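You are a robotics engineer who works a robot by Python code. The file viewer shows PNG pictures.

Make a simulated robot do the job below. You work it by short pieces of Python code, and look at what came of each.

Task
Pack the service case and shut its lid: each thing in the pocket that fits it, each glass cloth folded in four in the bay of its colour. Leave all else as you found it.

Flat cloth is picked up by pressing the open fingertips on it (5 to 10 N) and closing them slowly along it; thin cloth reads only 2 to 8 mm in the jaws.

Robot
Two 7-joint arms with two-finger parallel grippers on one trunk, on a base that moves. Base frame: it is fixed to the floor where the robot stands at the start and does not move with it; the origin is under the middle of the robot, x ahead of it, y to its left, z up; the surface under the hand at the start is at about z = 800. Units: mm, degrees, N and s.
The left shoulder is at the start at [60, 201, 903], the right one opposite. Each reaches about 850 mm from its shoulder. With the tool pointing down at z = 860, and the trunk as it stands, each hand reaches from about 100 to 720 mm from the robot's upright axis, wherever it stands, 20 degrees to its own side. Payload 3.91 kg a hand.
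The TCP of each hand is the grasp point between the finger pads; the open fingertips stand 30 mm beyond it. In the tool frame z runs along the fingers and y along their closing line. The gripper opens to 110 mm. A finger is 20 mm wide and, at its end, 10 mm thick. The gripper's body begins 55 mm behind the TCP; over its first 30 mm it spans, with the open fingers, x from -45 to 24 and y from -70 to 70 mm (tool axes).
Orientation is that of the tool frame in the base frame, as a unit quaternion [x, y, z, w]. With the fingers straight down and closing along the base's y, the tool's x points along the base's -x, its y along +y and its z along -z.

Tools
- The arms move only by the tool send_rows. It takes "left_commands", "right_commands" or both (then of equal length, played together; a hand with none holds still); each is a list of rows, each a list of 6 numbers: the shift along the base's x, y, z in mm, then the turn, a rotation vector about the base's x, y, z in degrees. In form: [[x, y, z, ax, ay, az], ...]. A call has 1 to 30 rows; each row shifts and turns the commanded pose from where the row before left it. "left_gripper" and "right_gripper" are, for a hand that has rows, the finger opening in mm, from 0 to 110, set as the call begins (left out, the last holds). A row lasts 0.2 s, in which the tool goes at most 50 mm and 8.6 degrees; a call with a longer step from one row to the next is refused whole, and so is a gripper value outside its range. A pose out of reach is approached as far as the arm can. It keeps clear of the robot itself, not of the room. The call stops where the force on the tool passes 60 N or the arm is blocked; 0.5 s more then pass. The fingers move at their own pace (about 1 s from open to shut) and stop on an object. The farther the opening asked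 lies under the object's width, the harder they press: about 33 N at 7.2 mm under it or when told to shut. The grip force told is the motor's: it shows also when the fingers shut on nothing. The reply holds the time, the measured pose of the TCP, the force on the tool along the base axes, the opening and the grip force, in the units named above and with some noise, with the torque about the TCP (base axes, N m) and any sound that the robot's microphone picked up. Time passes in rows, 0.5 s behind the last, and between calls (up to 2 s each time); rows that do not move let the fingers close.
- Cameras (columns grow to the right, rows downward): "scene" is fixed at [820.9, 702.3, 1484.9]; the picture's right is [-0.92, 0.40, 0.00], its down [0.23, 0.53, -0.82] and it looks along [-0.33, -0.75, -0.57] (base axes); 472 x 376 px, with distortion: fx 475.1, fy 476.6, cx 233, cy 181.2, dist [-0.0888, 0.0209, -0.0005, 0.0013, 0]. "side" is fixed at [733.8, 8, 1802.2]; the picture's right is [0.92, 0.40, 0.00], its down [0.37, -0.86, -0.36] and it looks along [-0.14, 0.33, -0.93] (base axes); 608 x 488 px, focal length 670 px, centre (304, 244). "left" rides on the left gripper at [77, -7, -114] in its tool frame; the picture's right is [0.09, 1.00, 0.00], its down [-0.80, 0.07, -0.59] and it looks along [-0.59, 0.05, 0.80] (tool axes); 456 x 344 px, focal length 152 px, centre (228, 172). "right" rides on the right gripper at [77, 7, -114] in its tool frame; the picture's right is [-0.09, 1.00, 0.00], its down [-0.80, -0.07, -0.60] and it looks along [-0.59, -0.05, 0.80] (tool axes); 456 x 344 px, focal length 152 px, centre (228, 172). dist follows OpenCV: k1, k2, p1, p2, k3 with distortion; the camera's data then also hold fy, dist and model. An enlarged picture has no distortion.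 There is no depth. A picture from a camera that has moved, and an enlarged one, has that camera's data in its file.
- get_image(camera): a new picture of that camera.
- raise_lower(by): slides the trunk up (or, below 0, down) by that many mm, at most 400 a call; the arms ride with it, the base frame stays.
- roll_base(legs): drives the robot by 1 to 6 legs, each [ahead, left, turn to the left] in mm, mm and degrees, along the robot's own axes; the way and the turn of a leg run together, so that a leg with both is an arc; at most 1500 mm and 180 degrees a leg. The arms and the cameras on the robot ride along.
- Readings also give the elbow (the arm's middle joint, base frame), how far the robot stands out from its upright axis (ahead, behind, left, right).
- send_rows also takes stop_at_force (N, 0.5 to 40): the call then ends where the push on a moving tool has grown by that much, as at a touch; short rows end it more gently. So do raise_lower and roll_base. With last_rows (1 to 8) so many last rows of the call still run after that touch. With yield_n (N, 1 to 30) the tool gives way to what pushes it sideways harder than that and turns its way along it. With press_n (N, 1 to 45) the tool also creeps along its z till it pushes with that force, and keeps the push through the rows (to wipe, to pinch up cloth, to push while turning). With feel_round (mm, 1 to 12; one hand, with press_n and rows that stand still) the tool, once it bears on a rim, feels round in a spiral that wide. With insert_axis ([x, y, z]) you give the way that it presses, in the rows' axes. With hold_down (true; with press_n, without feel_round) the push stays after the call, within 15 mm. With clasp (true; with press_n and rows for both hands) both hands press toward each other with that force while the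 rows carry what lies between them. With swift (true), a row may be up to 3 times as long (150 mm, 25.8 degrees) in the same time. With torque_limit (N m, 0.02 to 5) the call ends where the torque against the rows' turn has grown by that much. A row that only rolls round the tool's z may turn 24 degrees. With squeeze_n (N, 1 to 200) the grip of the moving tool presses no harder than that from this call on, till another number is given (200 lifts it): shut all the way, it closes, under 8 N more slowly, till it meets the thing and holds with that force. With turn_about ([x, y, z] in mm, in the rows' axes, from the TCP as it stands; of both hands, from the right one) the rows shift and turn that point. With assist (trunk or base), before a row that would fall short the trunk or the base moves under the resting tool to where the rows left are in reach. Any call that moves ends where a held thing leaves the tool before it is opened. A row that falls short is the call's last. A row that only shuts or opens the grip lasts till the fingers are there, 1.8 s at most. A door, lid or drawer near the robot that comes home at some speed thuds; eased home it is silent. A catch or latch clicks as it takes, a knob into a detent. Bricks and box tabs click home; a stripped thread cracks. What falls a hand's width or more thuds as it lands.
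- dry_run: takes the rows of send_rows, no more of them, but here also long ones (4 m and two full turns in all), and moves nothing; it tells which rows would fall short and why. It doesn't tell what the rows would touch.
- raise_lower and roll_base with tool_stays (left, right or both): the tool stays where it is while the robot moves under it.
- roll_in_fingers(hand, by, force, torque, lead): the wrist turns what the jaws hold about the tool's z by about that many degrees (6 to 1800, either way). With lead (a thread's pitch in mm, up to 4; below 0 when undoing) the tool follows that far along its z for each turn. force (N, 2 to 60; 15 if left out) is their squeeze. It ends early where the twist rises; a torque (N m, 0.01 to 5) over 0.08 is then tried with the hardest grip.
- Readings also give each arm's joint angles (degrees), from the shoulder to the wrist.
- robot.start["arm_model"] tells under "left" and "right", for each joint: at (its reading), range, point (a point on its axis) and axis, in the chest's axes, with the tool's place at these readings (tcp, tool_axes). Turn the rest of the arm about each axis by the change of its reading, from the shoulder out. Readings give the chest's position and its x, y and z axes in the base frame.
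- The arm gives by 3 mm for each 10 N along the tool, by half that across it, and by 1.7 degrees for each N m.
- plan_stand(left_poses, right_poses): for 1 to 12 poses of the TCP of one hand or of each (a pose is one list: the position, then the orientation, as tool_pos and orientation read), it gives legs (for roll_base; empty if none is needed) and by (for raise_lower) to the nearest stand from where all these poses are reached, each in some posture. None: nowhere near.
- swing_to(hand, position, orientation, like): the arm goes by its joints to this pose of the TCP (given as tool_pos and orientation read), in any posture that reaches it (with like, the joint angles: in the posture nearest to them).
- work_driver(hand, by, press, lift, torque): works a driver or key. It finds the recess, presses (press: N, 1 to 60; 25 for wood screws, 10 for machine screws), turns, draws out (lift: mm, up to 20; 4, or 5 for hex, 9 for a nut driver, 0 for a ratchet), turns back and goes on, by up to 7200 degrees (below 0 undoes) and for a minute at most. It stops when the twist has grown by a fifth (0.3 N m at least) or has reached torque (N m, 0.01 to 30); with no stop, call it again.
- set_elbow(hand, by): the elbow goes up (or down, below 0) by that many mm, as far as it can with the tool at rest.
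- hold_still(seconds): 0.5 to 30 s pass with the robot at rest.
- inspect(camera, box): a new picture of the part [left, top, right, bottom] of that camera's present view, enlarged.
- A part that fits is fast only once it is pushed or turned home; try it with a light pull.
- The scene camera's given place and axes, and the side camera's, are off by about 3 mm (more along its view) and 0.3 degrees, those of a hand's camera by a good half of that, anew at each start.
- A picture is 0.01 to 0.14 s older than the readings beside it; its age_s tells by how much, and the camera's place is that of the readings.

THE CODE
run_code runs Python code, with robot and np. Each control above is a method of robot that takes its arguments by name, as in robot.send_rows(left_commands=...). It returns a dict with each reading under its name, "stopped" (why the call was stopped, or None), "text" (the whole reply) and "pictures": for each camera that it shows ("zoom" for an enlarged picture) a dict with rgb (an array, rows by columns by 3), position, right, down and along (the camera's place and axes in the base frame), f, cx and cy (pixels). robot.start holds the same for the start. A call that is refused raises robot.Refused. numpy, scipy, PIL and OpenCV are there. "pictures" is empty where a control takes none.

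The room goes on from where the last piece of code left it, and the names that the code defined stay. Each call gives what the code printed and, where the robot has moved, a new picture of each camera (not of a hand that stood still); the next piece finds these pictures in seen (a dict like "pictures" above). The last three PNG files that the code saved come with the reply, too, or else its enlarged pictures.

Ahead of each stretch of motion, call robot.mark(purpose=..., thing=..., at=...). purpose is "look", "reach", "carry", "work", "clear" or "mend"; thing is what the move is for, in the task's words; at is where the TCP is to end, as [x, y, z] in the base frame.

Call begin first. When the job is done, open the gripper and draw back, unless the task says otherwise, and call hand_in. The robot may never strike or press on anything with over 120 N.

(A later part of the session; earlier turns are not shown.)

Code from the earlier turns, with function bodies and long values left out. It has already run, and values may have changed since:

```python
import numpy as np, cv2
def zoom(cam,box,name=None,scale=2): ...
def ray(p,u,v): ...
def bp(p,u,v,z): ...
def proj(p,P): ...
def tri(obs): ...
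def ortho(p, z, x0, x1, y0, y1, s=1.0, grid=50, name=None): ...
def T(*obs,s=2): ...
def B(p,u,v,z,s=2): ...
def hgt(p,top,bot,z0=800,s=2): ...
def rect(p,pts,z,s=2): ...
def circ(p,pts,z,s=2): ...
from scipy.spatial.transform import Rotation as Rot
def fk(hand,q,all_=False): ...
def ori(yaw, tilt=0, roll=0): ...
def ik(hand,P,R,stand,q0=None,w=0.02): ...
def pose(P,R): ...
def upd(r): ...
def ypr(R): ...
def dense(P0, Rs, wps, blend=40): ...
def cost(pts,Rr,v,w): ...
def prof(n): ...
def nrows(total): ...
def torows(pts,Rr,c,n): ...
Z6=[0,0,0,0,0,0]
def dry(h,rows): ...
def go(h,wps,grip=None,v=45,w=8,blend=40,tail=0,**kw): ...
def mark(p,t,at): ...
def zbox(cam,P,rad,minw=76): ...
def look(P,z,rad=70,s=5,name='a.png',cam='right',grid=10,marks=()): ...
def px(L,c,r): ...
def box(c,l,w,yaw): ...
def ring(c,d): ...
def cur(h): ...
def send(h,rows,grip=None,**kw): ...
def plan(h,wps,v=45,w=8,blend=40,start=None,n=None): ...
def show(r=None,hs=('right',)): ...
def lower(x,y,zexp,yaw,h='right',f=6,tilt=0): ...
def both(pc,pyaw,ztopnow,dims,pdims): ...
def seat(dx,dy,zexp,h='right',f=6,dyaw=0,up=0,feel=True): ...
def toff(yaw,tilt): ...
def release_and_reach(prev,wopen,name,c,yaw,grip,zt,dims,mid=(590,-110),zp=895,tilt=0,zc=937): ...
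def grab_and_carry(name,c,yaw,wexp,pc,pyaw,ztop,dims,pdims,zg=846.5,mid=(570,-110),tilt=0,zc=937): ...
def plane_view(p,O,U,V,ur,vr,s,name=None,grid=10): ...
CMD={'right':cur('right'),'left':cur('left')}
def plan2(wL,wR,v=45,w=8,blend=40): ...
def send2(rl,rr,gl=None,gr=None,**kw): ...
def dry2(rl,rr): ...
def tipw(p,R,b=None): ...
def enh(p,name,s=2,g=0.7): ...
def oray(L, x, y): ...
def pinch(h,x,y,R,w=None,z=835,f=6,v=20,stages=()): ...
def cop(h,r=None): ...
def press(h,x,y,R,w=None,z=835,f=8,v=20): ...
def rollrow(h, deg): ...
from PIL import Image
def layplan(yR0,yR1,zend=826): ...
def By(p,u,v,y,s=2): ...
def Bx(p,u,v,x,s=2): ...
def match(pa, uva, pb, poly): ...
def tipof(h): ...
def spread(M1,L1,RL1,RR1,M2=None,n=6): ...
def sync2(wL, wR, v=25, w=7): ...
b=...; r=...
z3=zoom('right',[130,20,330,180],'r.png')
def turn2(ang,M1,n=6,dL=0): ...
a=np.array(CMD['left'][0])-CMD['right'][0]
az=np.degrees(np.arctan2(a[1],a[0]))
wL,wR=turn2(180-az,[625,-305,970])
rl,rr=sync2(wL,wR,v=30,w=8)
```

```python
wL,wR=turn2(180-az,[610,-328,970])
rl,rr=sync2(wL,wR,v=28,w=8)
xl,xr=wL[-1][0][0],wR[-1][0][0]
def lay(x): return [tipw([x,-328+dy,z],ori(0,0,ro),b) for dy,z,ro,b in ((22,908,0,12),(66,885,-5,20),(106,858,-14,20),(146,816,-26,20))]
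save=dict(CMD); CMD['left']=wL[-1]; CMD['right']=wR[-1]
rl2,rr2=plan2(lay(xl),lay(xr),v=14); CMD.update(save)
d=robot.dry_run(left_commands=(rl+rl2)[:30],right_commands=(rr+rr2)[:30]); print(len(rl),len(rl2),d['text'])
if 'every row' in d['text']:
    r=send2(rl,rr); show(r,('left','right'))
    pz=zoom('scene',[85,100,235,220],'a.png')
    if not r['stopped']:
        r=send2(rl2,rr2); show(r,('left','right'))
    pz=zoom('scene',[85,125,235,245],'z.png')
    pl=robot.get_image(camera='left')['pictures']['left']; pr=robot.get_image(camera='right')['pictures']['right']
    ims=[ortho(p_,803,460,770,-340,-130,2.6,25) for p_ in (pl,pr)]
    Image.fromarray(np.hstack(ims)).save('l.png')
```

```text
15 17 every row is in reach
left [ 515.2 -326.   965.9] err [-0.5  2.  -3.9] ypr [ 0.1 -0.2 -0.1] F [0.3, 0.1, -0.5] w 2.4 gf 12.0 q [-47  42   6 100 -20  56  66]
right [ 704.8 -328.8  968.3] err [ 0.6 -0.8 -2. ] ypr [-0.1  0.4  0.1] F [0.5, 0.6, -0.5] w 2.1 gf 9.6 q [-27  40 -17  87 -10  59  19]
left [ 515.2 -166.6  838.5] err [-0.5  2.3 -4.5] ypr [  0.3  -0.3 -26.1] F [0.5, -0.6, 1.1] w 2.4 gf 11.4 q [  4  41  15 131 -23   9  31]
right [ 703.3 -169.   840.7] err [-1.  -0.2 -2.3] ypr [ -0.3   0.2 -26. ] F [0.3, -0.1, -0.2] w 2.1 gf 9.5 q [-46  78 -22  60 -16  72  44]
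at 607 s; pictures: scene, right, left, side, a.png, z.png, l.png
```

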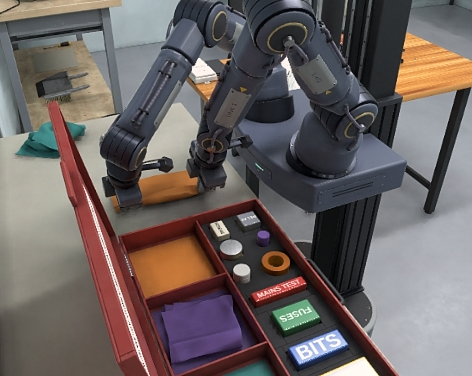

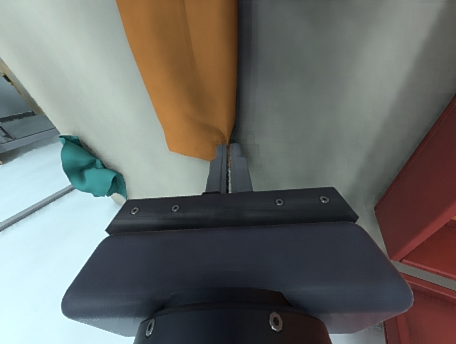

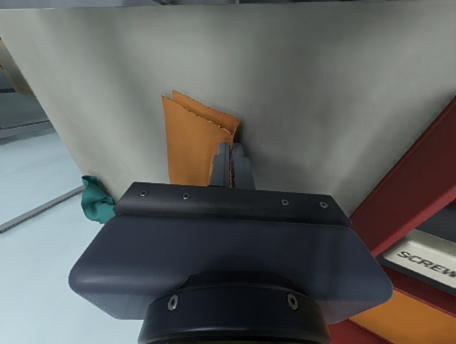

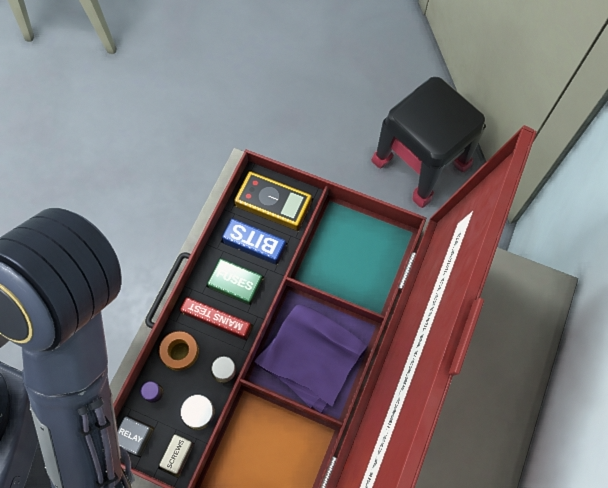

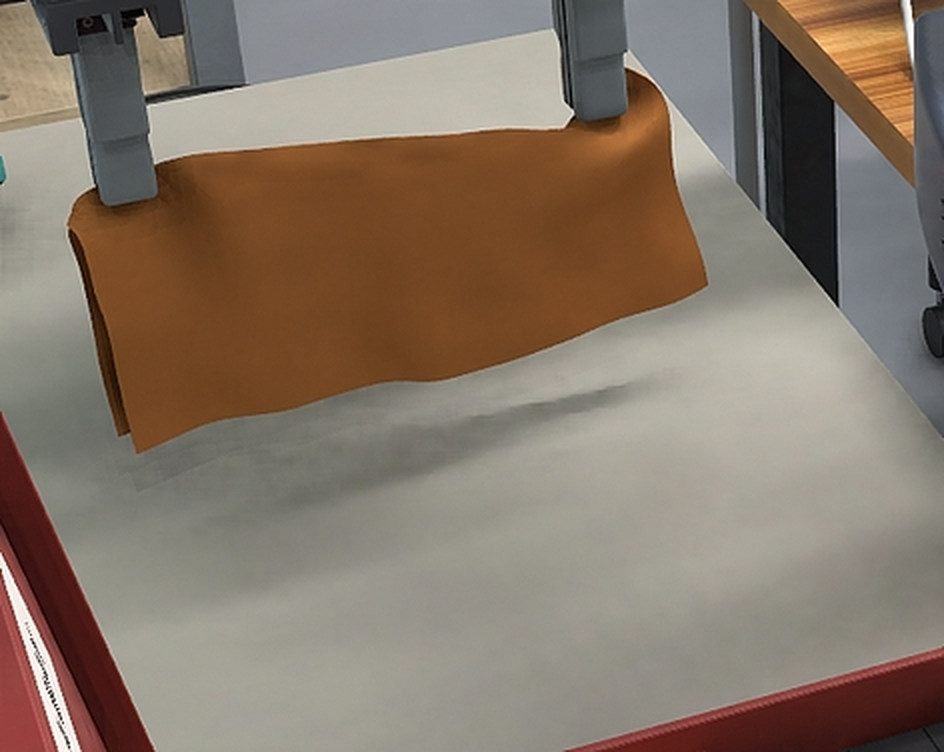

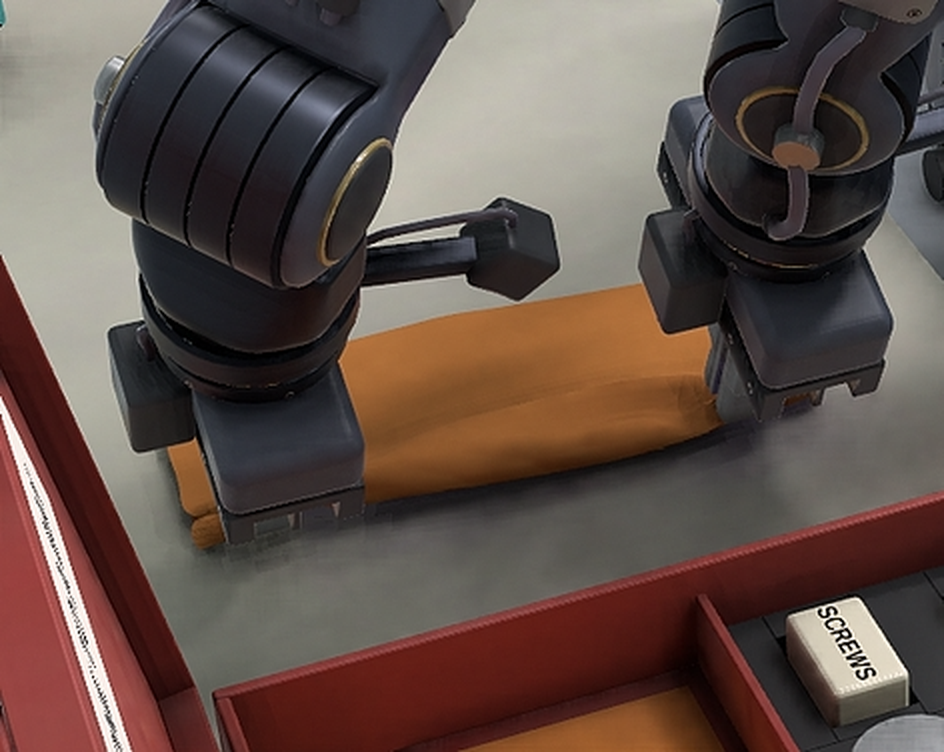

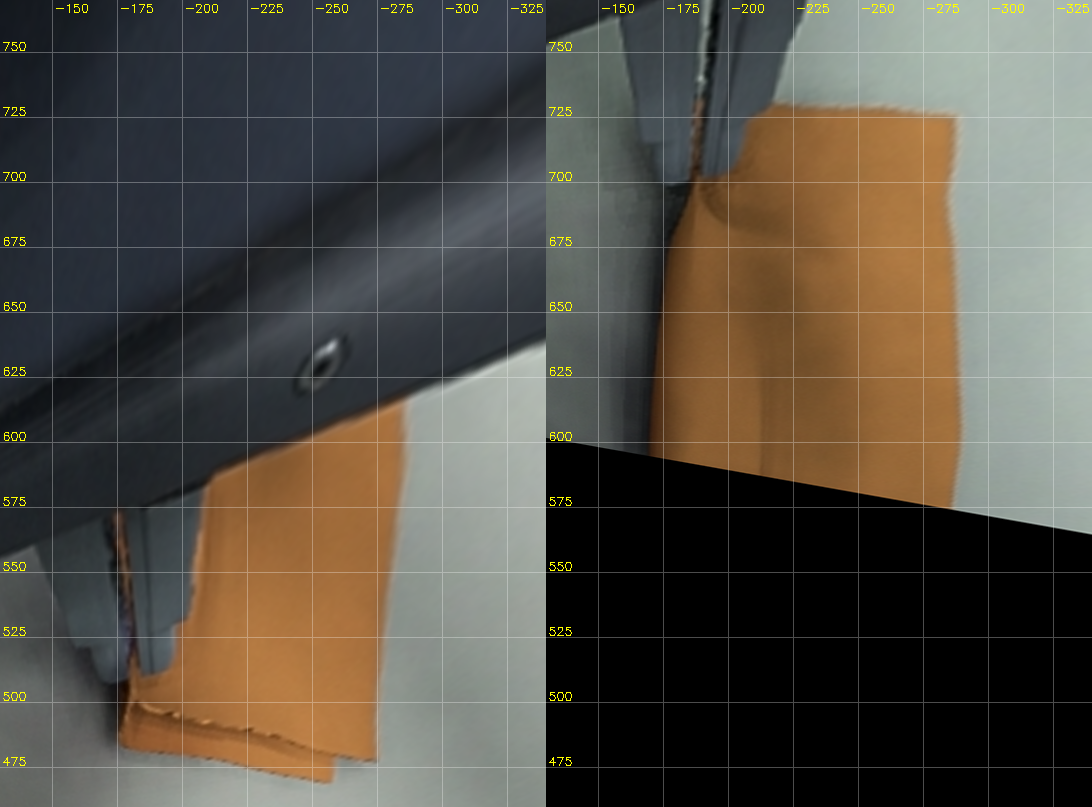

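```python
RL2=ori(-90,22); RR2=ori(90,22)
wL=[tipw([xl,-165,845],ori(0,0,-26),12),tipw([540,-160,885],ori(-30,5,-10),30),tipw([603,-172,870],RL2)]
wR=[tipw([xr,-165,845],ori(0,0,-26),12),tipw([690,-260,890],ori(35,8,-8),30),tipw([603,-278,870],RR2)]
rl,rr=sync2(wL,wR,v=28,w=8)
rl=[Z6]*2+rl; rr=[Z6]*2+rr
ok=dry2(rl,rr); print(len(rl),ok)
if ok:
    mark('reach','orange glass cloth',tipw([603,-263,803],RR2)[0])
    r=send2(rl[:7],rr[:7],22,22)
    r=send2(rl[7:],rr[7:],60,60); show(r,('left','right'))
    pz=zoom('scene',[85,125,235,245],'z.png')
    pl=robot.get_image(camera='left')['pictures']['left']; pr=robot.get_image(camera='right')['pictures']['right']
    ims=[ortho(p_,803,450,760,-330,-130,2.4,25) for p_ in (pl,pr,pz)]
    Image.fromarray(np.hstack(ims)).save('l.png')
```

```text
18 True
left [ 604.4 -160.2  895.1] err [ 1.4  0.5 -2.7] ypr [-89.7  21.8  -0.4] F [-0.7, 0.1, -0.1] w 59.6 gf 0.0 q [ 20  43  40 114 -42  39 -43]
right [ 602.9 -289.8  895.1] err [-0.1 -0.5 -2.7] ypr [89.7 22.3  0.1] F [-0.3, 0.9, 0.4] w 60.3 gf 0.1 q [  8  36  22 114 -20  33 -62]
at 612 s; pictures: scene, right, left, side, z.png, l.png
```

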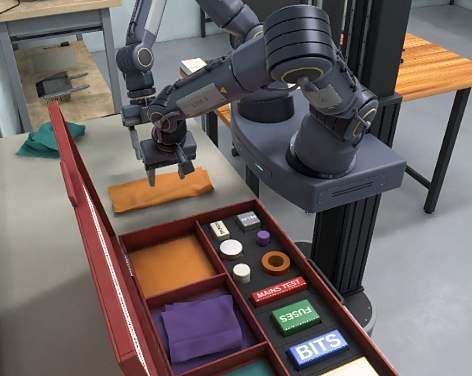

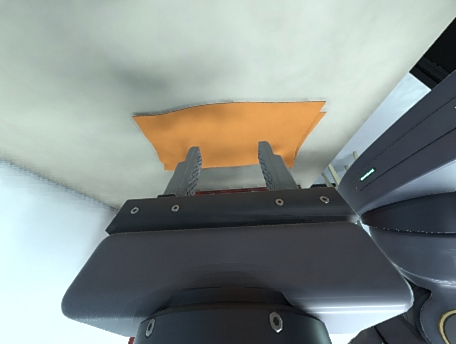

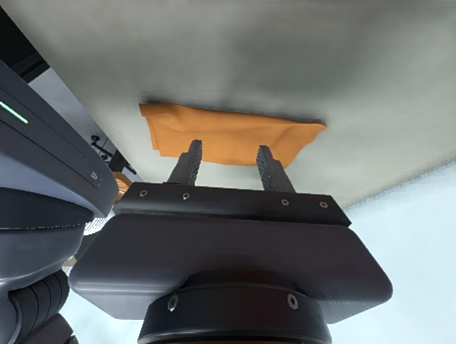

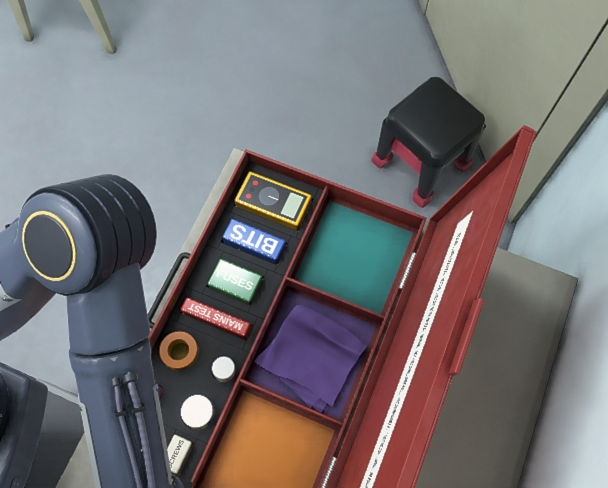

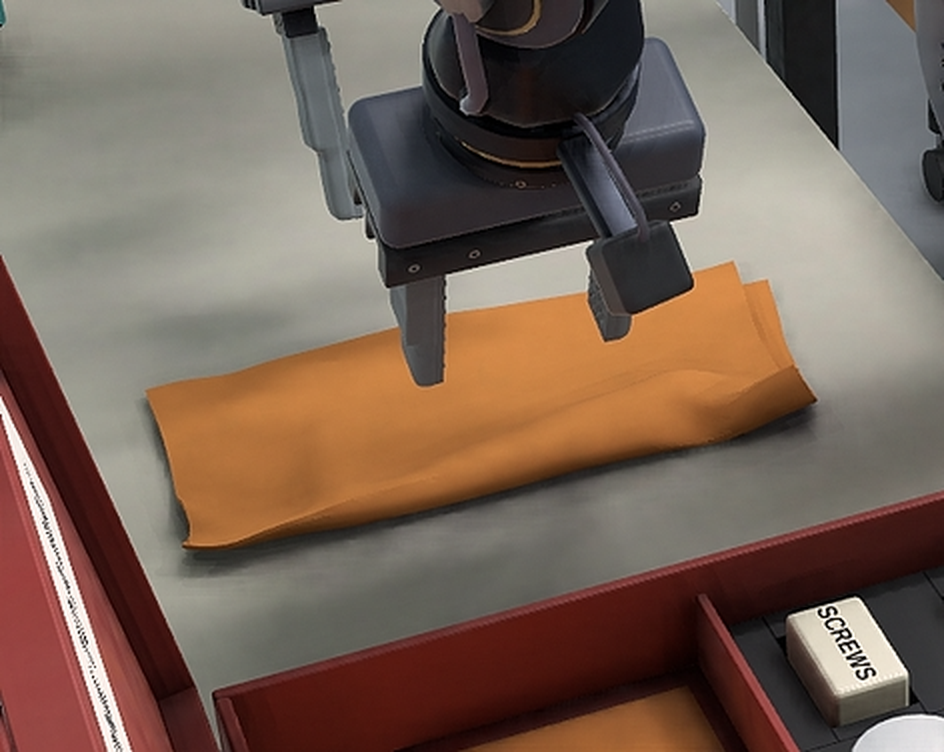

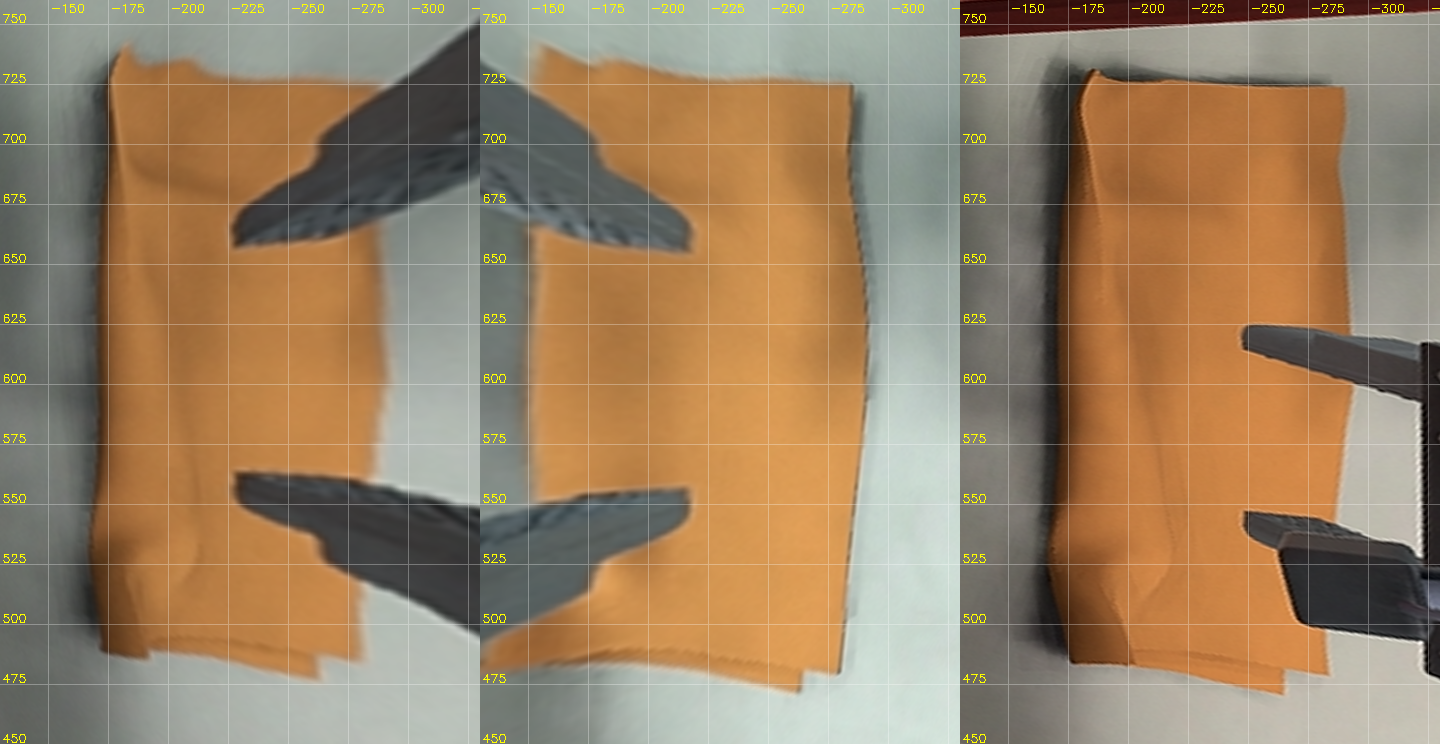

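```python
RL2=ori(-91.5,22); RR2=ori(88.5,22)
wL=[tipw([603.5,-192,835],RL2,15),tipw([603.5,-192.5,810.5],RL2)]
wR=[tipw([601.7,-258,835],RR2,15),tipw([601.7,-257.5,810.5],RR2)]
rl,rr=plan2(wL,wR,v=14)
d=robot.dry_run(left_commands=rl,right_commands=rr); print(len(rl),d['text'])
if 'every row' in d['text']:
    r=send2(rl,rr); show(r,('left','right'))
    if not r['stopped']:
        r=send2([Z6]*4,[Z6]*4,press_n=8); show(r,('left','right')); print(cop('left'),cop('right'))
    pz=zoom('scene',[100,140,220,236],'z.png')
    pl=robot.get_image(camera='left')['pictures']['left']; pr=robot.get_image(camera='right')['pictures']['right']
    ims=[ortho(p_,803,450,760,-330,-130,2.4,25) for p_ in (pl,pr)]
    Image.fromarray(np.hstack(ims)).save('l.png')
```

```text
7 every row is in reach
left [ 603.3 -180.   835.6] err [-0.5  1.3 -2.7] ypr [-91.5  21.9  -0.4] F [0.0, 0.1, 1.7] w 59.6 gf 0.2 q [ 15  52  33 112 -50  32 -38]
right [ 601.  -270.4  836.7] err [-0.4 -1.6 -1.6] ypr [88.5 22.2  0.4] F [0.4, -0.4, 0.1] w 60.3 gf 0.1 q [  3  46  16 114 -25  22 -57]
left [ 602.6 -180.6  833.9] err [0. 0. 0.] ypr [-91.4  21.9  -0.2] F [0.2, 0.6, 6.6] w 59.4 gf 0.0 q [ 14  52  33 112 -51  31 -38]
right [ 601.7 -267.5  834.4] err [0. 0. 0.] ypr [88.5 22.2  0.2] F [-1.0, -1.8, 8.1] w 60.3 gf 0.1 q [  2  46  15 114 -25  22 -57]
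(np.float64(13.9), np.float64(7.7), np.float64(6.3)) (np.float64(-1.7), np.float64(10.0), np.float64(8.2))
at 615 s; pictures: scene, right, left, side, z.png, l.png
```

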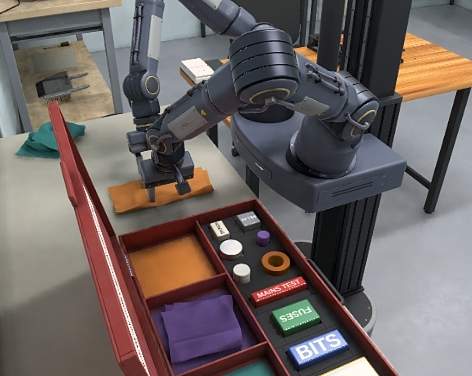

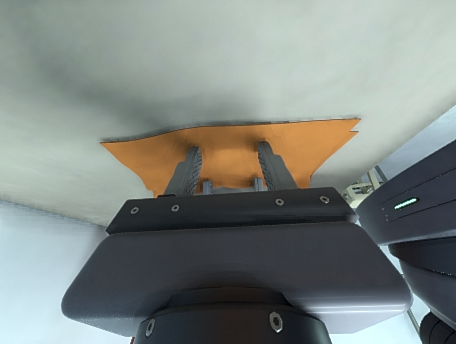

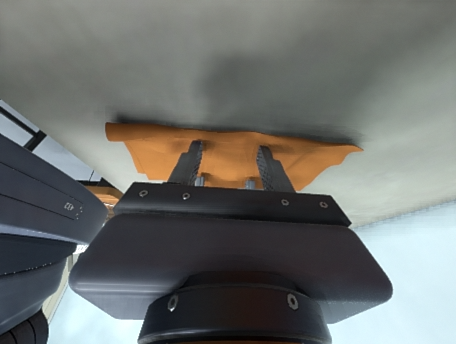

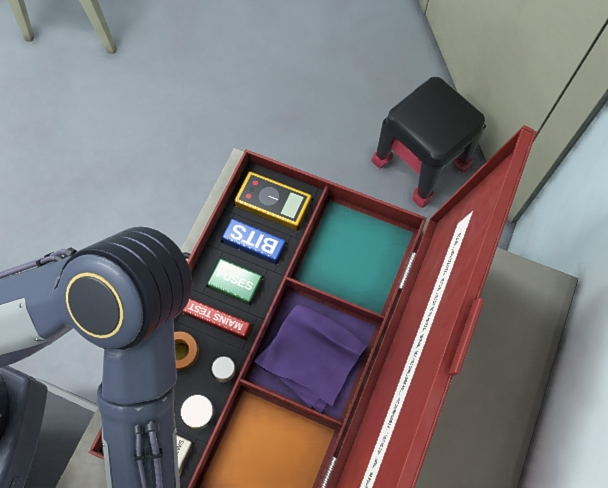

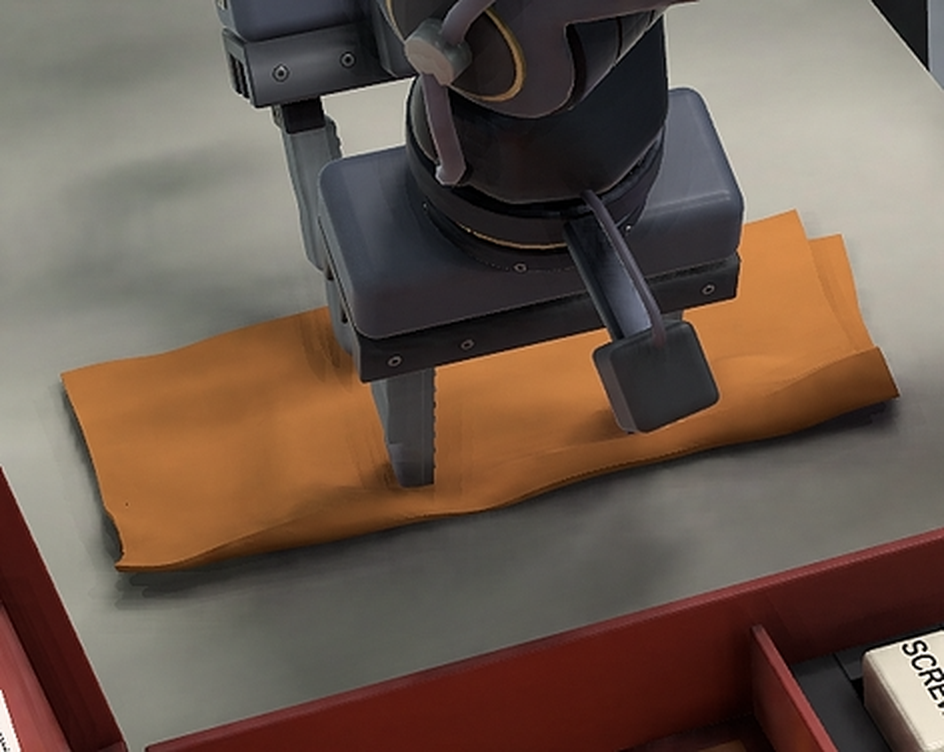

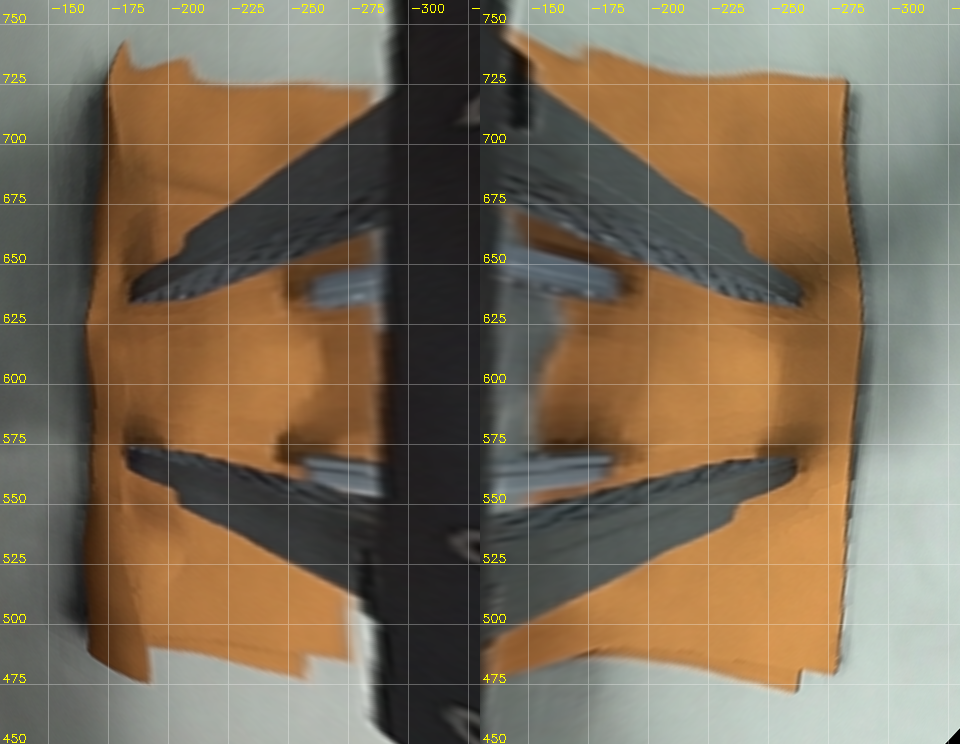

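```python
mark('work','orange glass cloth',CMD['right'][0])
r=send2([rollrow('left',0.25),Z6],[Z6]*2,press_n=8); print(cop('left'),cop('right'))
r=send2([Z6]*3,[Z6]*3,36,36,press_n=8); show(r,('left','right')); print(cop('left'),cop('right'))
pz=zoom('scene',[100,140,220,236],'z.png')
z2=zoom('left',[90,80,380,220],'l.png'); z3=zoom('right',[90,80,380,220],'r.png')
```

```text
(np.float64(3.5), np.float64(5.1), np.float64(7.3)) (np.float64(-4.1), np.float64(15.7), np.float64(7.8))
left [ 604.  -183.3  833.4] err [0. 0. 0.] ypr [-91.2  21.9   0.1] F [-0.6, -0.3, 8.4] w 35.6 gf 1.0 q [ 14  52  32 112 -51  30 -37]
right [ 602.6 -267.   834.8] err [0. 0. 0.] ypr [88.4 22.1  0.2] F [-0.5, -1.6, 9.8] w 35.5 gf 0.9 q [  2  46  15 114 -25  22 -57]
(np.float64(-7.9), np.float64(15.7), np.float64(7.7)) (np.float64(3.7), np.float64(3.9), np.float64(9.7))
at 618 s; pictures: scene, right, left, side, z.png, l.png, r.png
```

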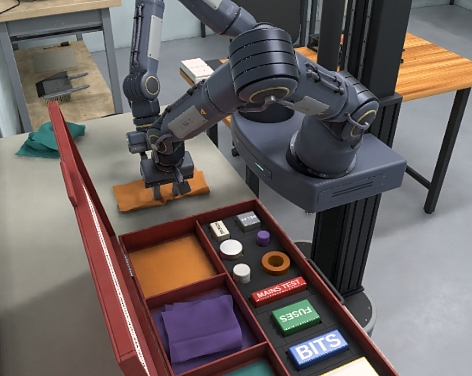

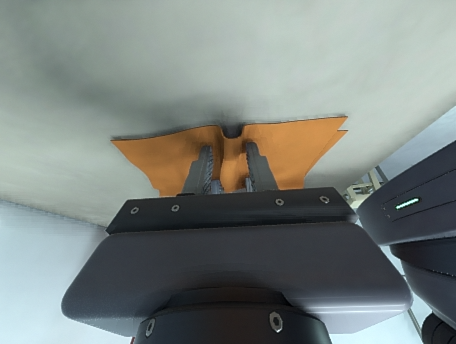

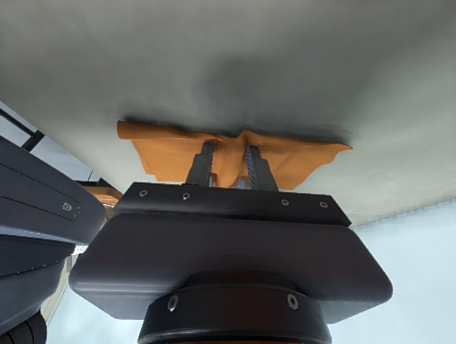

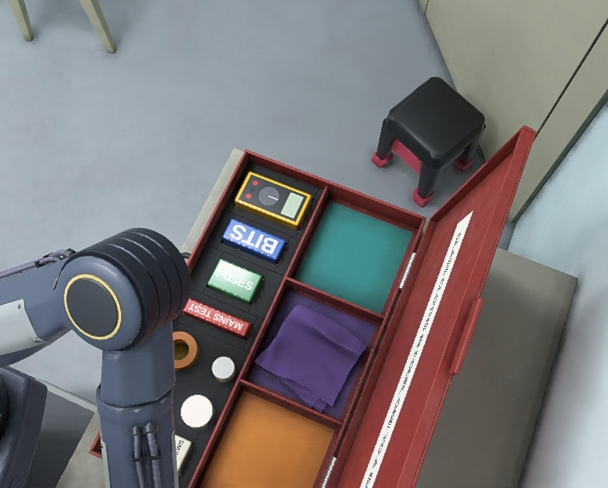

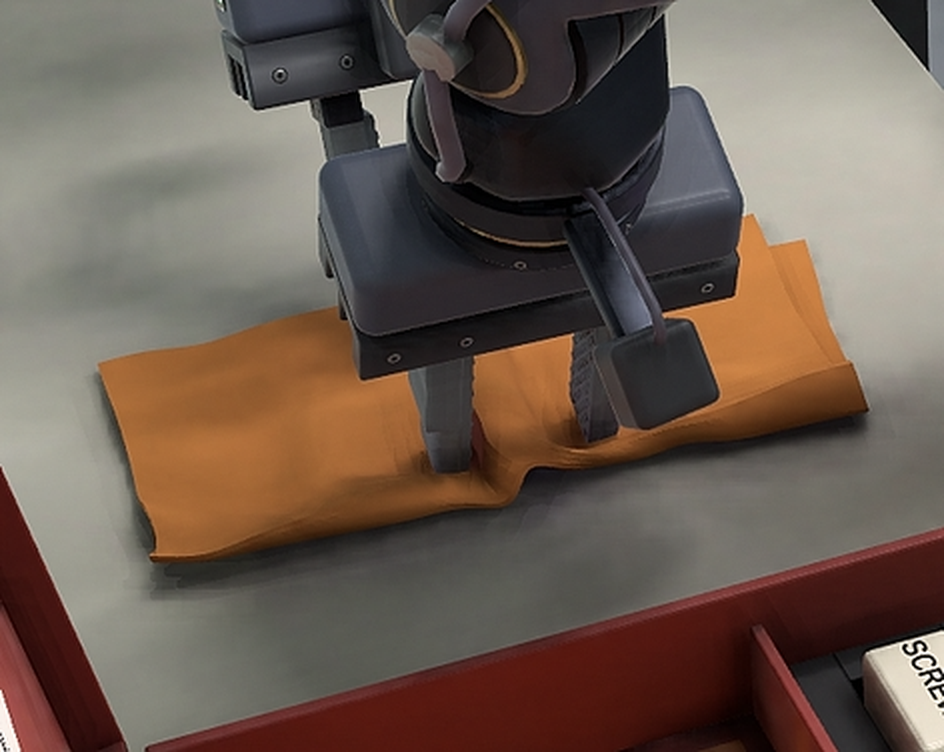

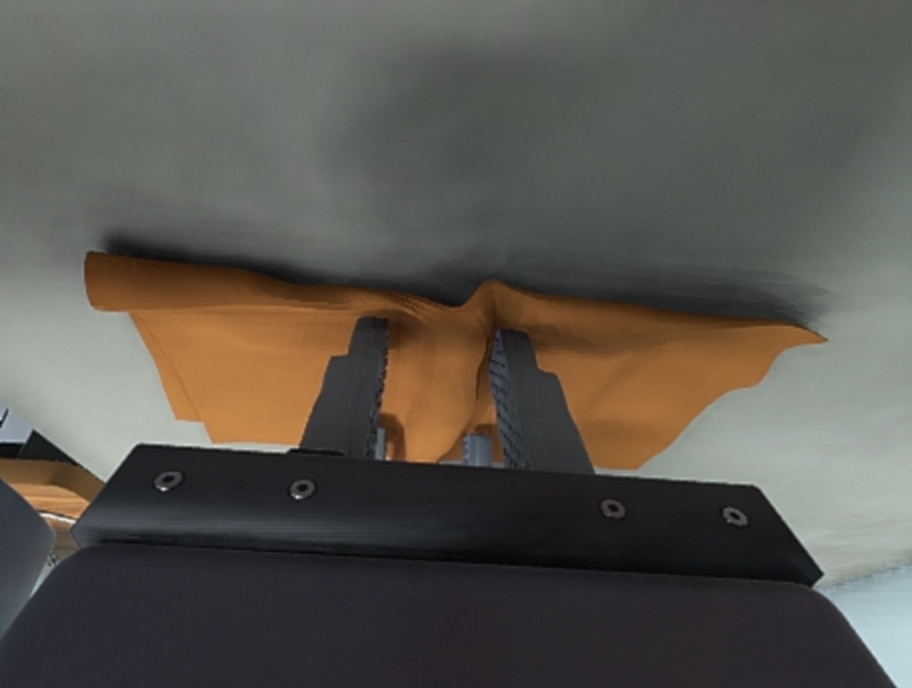

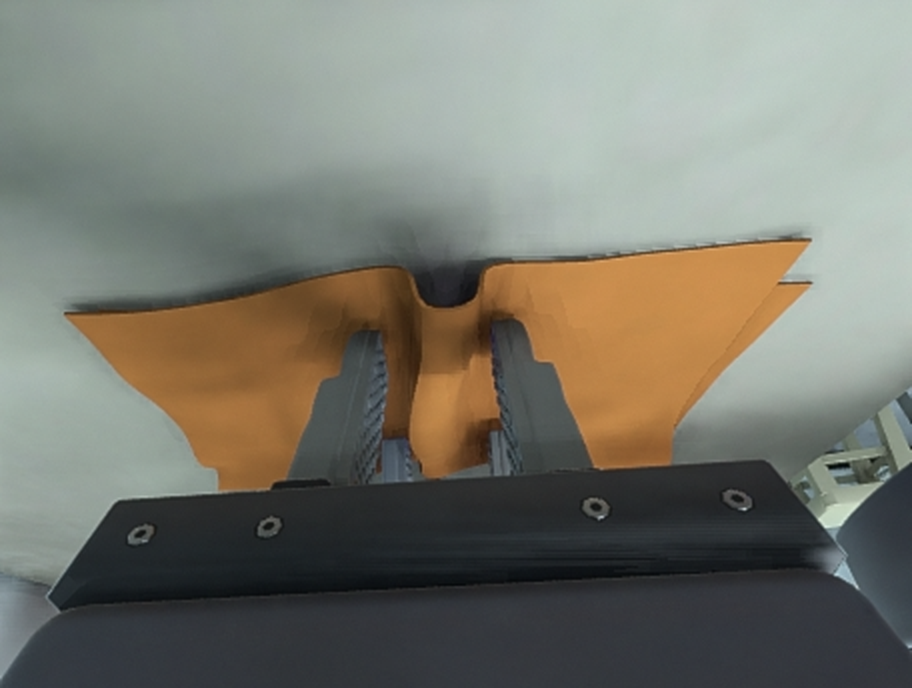

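```python
print(CMD)
z=zoom('scene',[100,140,220,236],'a.png',1)
```

```text
{'right': (array([ 602.61, -267.05,  834.79]), Rotation.from_matrix(array([[-0.02768795, -0.99959346,  0.00680311],
                            [-0.92592777,  0.02821087,  0.3766456 ],
                            [-0.3766844 ,  0.00412936, -0.92633245]]))), 'left': (array([ 604.04, -183.29,  833.44]), Rotation.from_matrix(array([[ 0.02038824,  0.99976846, -0.00688147],
                            [ 0.92771802, -0.02148398, -0.372663  ],
                            [-0.37272456,  0.00121387, -0.92794123]])))}
at 618 s; pictures: a.png
```

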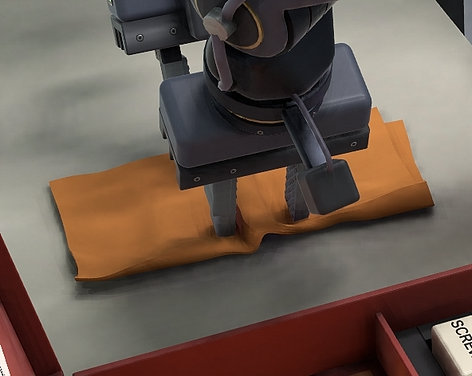

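```python
mark('work','orange glass cloth',[604,-183,833])
r=send2([Z6]*4,[Z6]*4,18,18,press_n=7); show(r,('left','right'))
r=send2([Z6]*7,[Z6]*7,0,0,press_n=7); show(r,('left','right'))
z=zoom('scene',[100,140,220,236],'a.png',2)
```

```text
left [ 603.2 -182.   833.6] err [0. 0. 0.] ypr [-91.1  22.2   0.1] F [0.3, 0.4, 9.3] w 18.0 gf 1.2 q [ 14  52  32 113 -51  30 -37]
right [ 601.3 -267.2  833.7] err [0. 0. 0.] ypr [88.5 22.3 -0.1] F [-1.0, 0.7, 8.0] w 17.6 gf 1.1 q [  2  46  15 114 -25  22 -57]
left [ 603.5 -182.2  833.6] err [0. 0. 0.] ypr [-91.   22.3   0.1] F [0.1, 0.7, 11.0] w 4.7 gf 33.3 q [ 14  52  33 112 -51  30 -37]
right [ 601.6 -267.4  835. ] err [0. 0. 0.] ypr [88.5 22.4  0.2] F [-1.3, 0.1, 7.3] w 8.6 gf 31.8 q [  2  46  16 114 -25  22 -57]
at 623 s; pictures: scene, right, left, side, a.png
```

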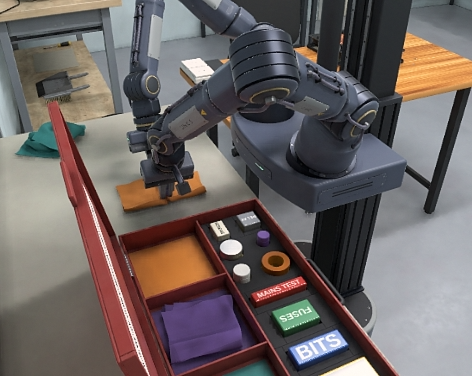

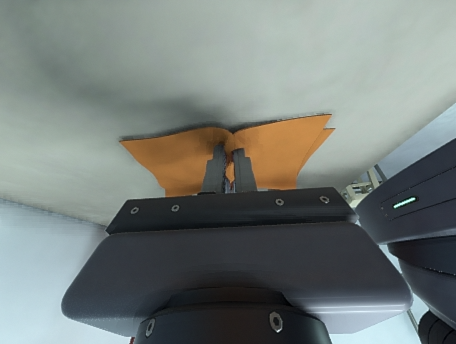

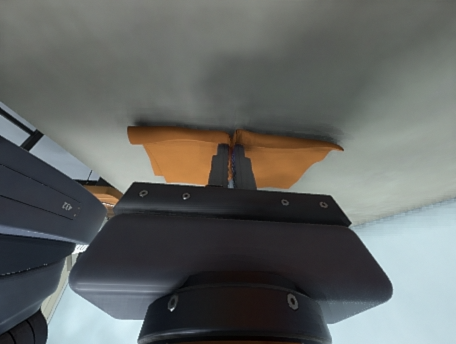

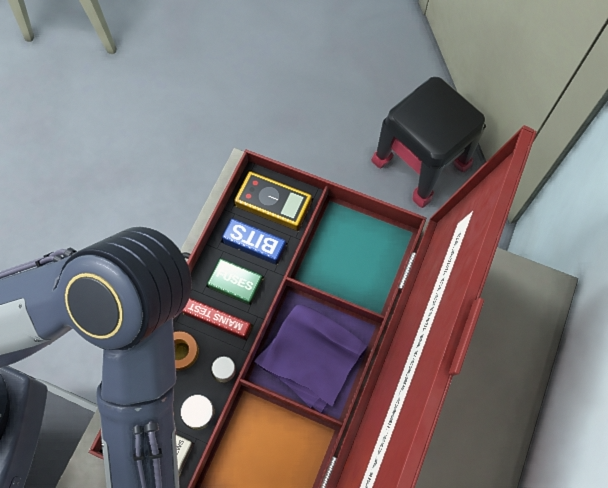

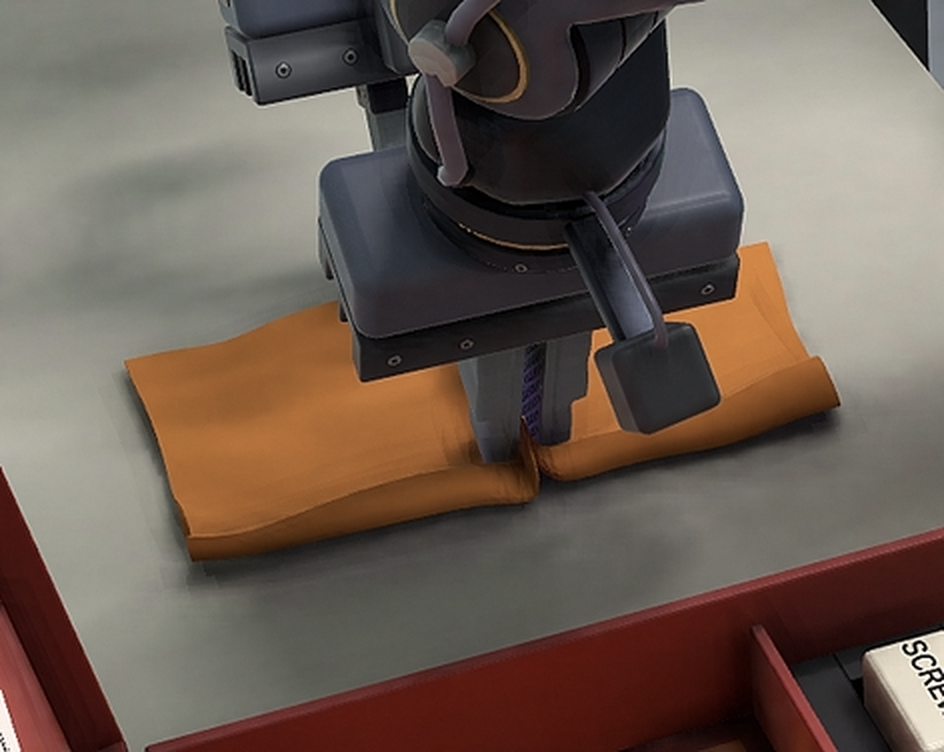

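```python
z=zoom('right',[190,110,280,200]); enh(z,'a.png',2)
z=zoom('left',[190,110,280,200]); enh(z,'b.png',2)
print(cop('right'),cop('left'))
```

```text
(np.float64(-3.1), np.float64(11.3), np.float64(6.7)) (np.float64(-1.0), np.float64(11.0), np.float64(10.4))
at 623 s; pictures: a.png, b.png
```

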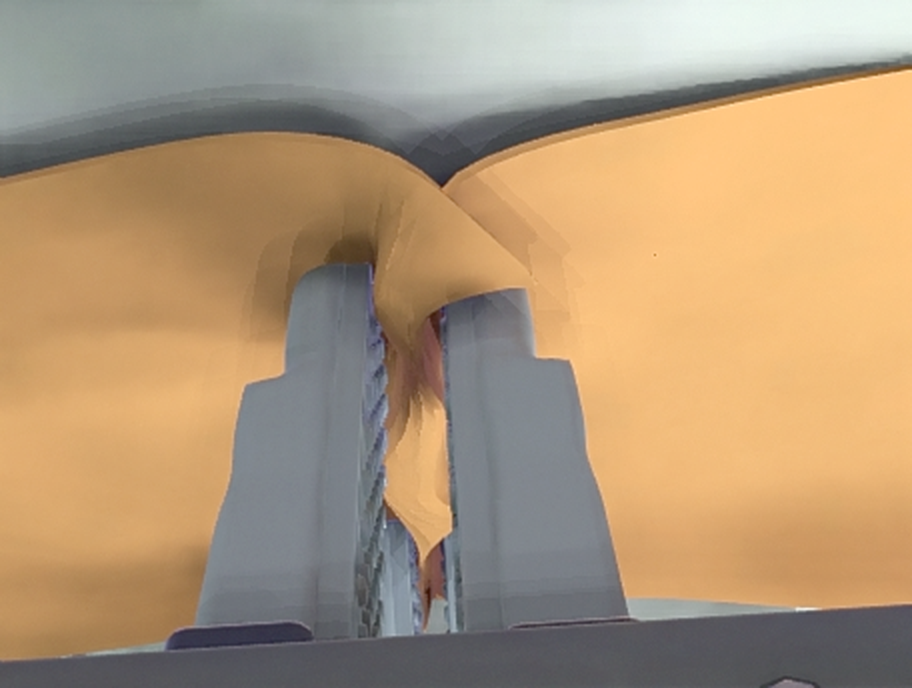

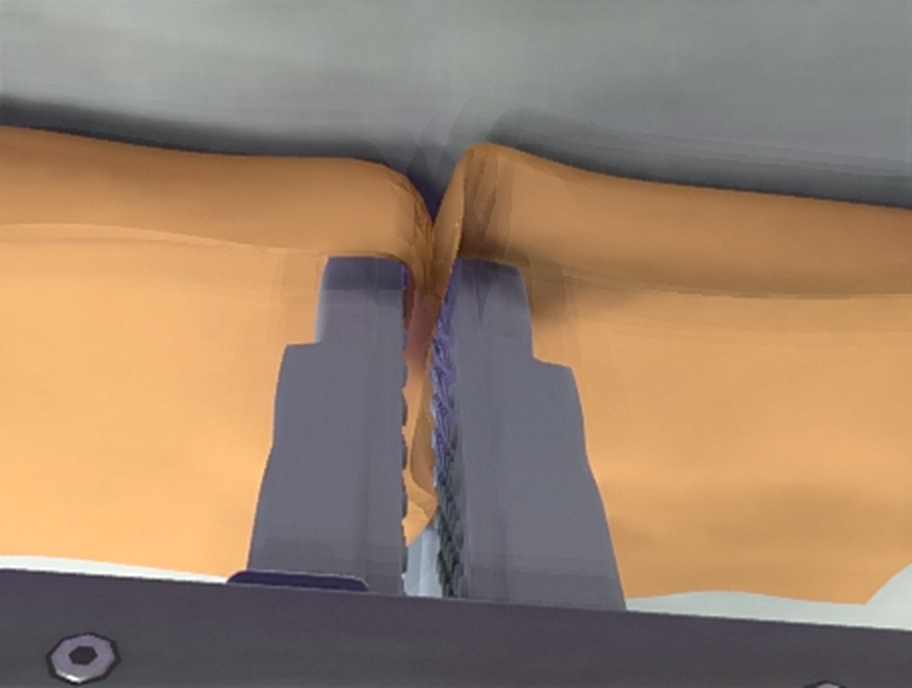

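```python
mark('mend','orange glass cloth',[602,-267,835])
r=send('right',[Z6]*3,17,press_n=6); show(r,('right',))
z=zoom('right',[190,110,280,200]); enh(z,'a.png',2)
```

```text
right [ 602.6 -267.5  834.7] err [0. 0. 0.] ypr [88.4 22.5  0.1] F [0.1, 0.5, 6.8] w 17.3 gf 0.0 q [  2  46  16 114 -25  22 -57]
at 624 s; pictures: scene, right, side, a.png
```

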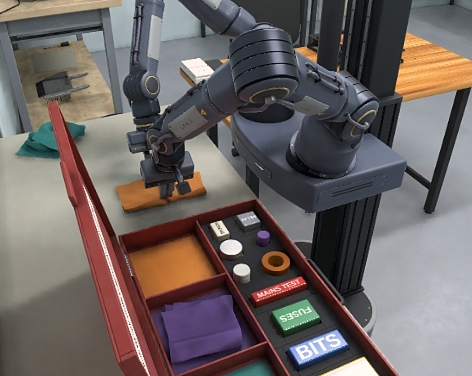

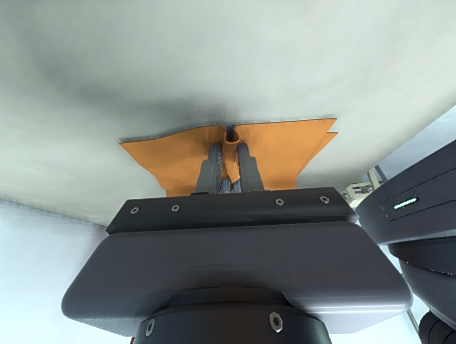

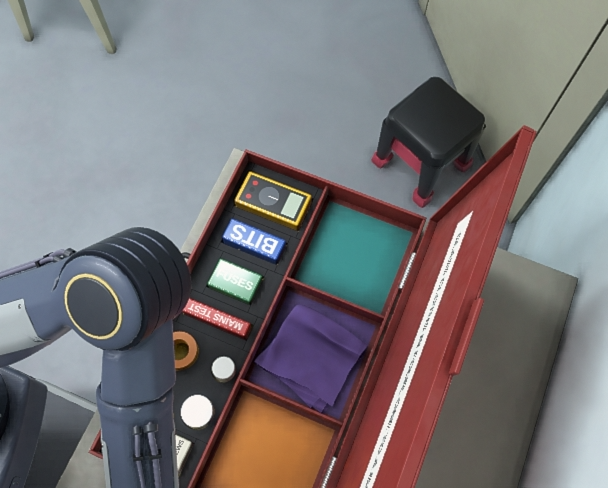

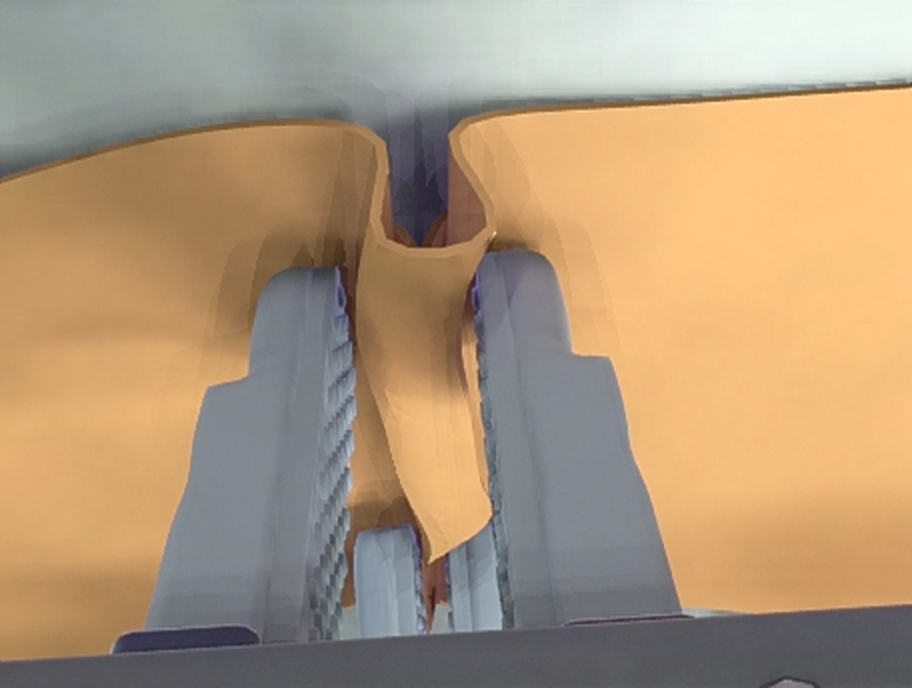

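```python
r=send('right',[Z6]*6,0,press_n=4); show(r,('right','left'))
z=zoom('right',[190,110,280,200]); enh(z,'a.png',2)
```

```text
right [ 601.3 -267.1  836.7] err [0. 0. 0.] ypr [88.5 22.4  0.5] F [-0.9, 2.1, 4.4] w 8.1 gf 25.8 q [  3  46  16 114 -25  22 -57]
left [ 603.5 -182.1  833.6] err [0.  0.1 0. ] ypr [-91.   22.2   0.1] F [-0.4, 0.8, 10.0] w 4.7 gf 33.0 q [ 14  52  32 112 -51  30 -37]
at 626 s; pictures: scene, right, side, a.png
```

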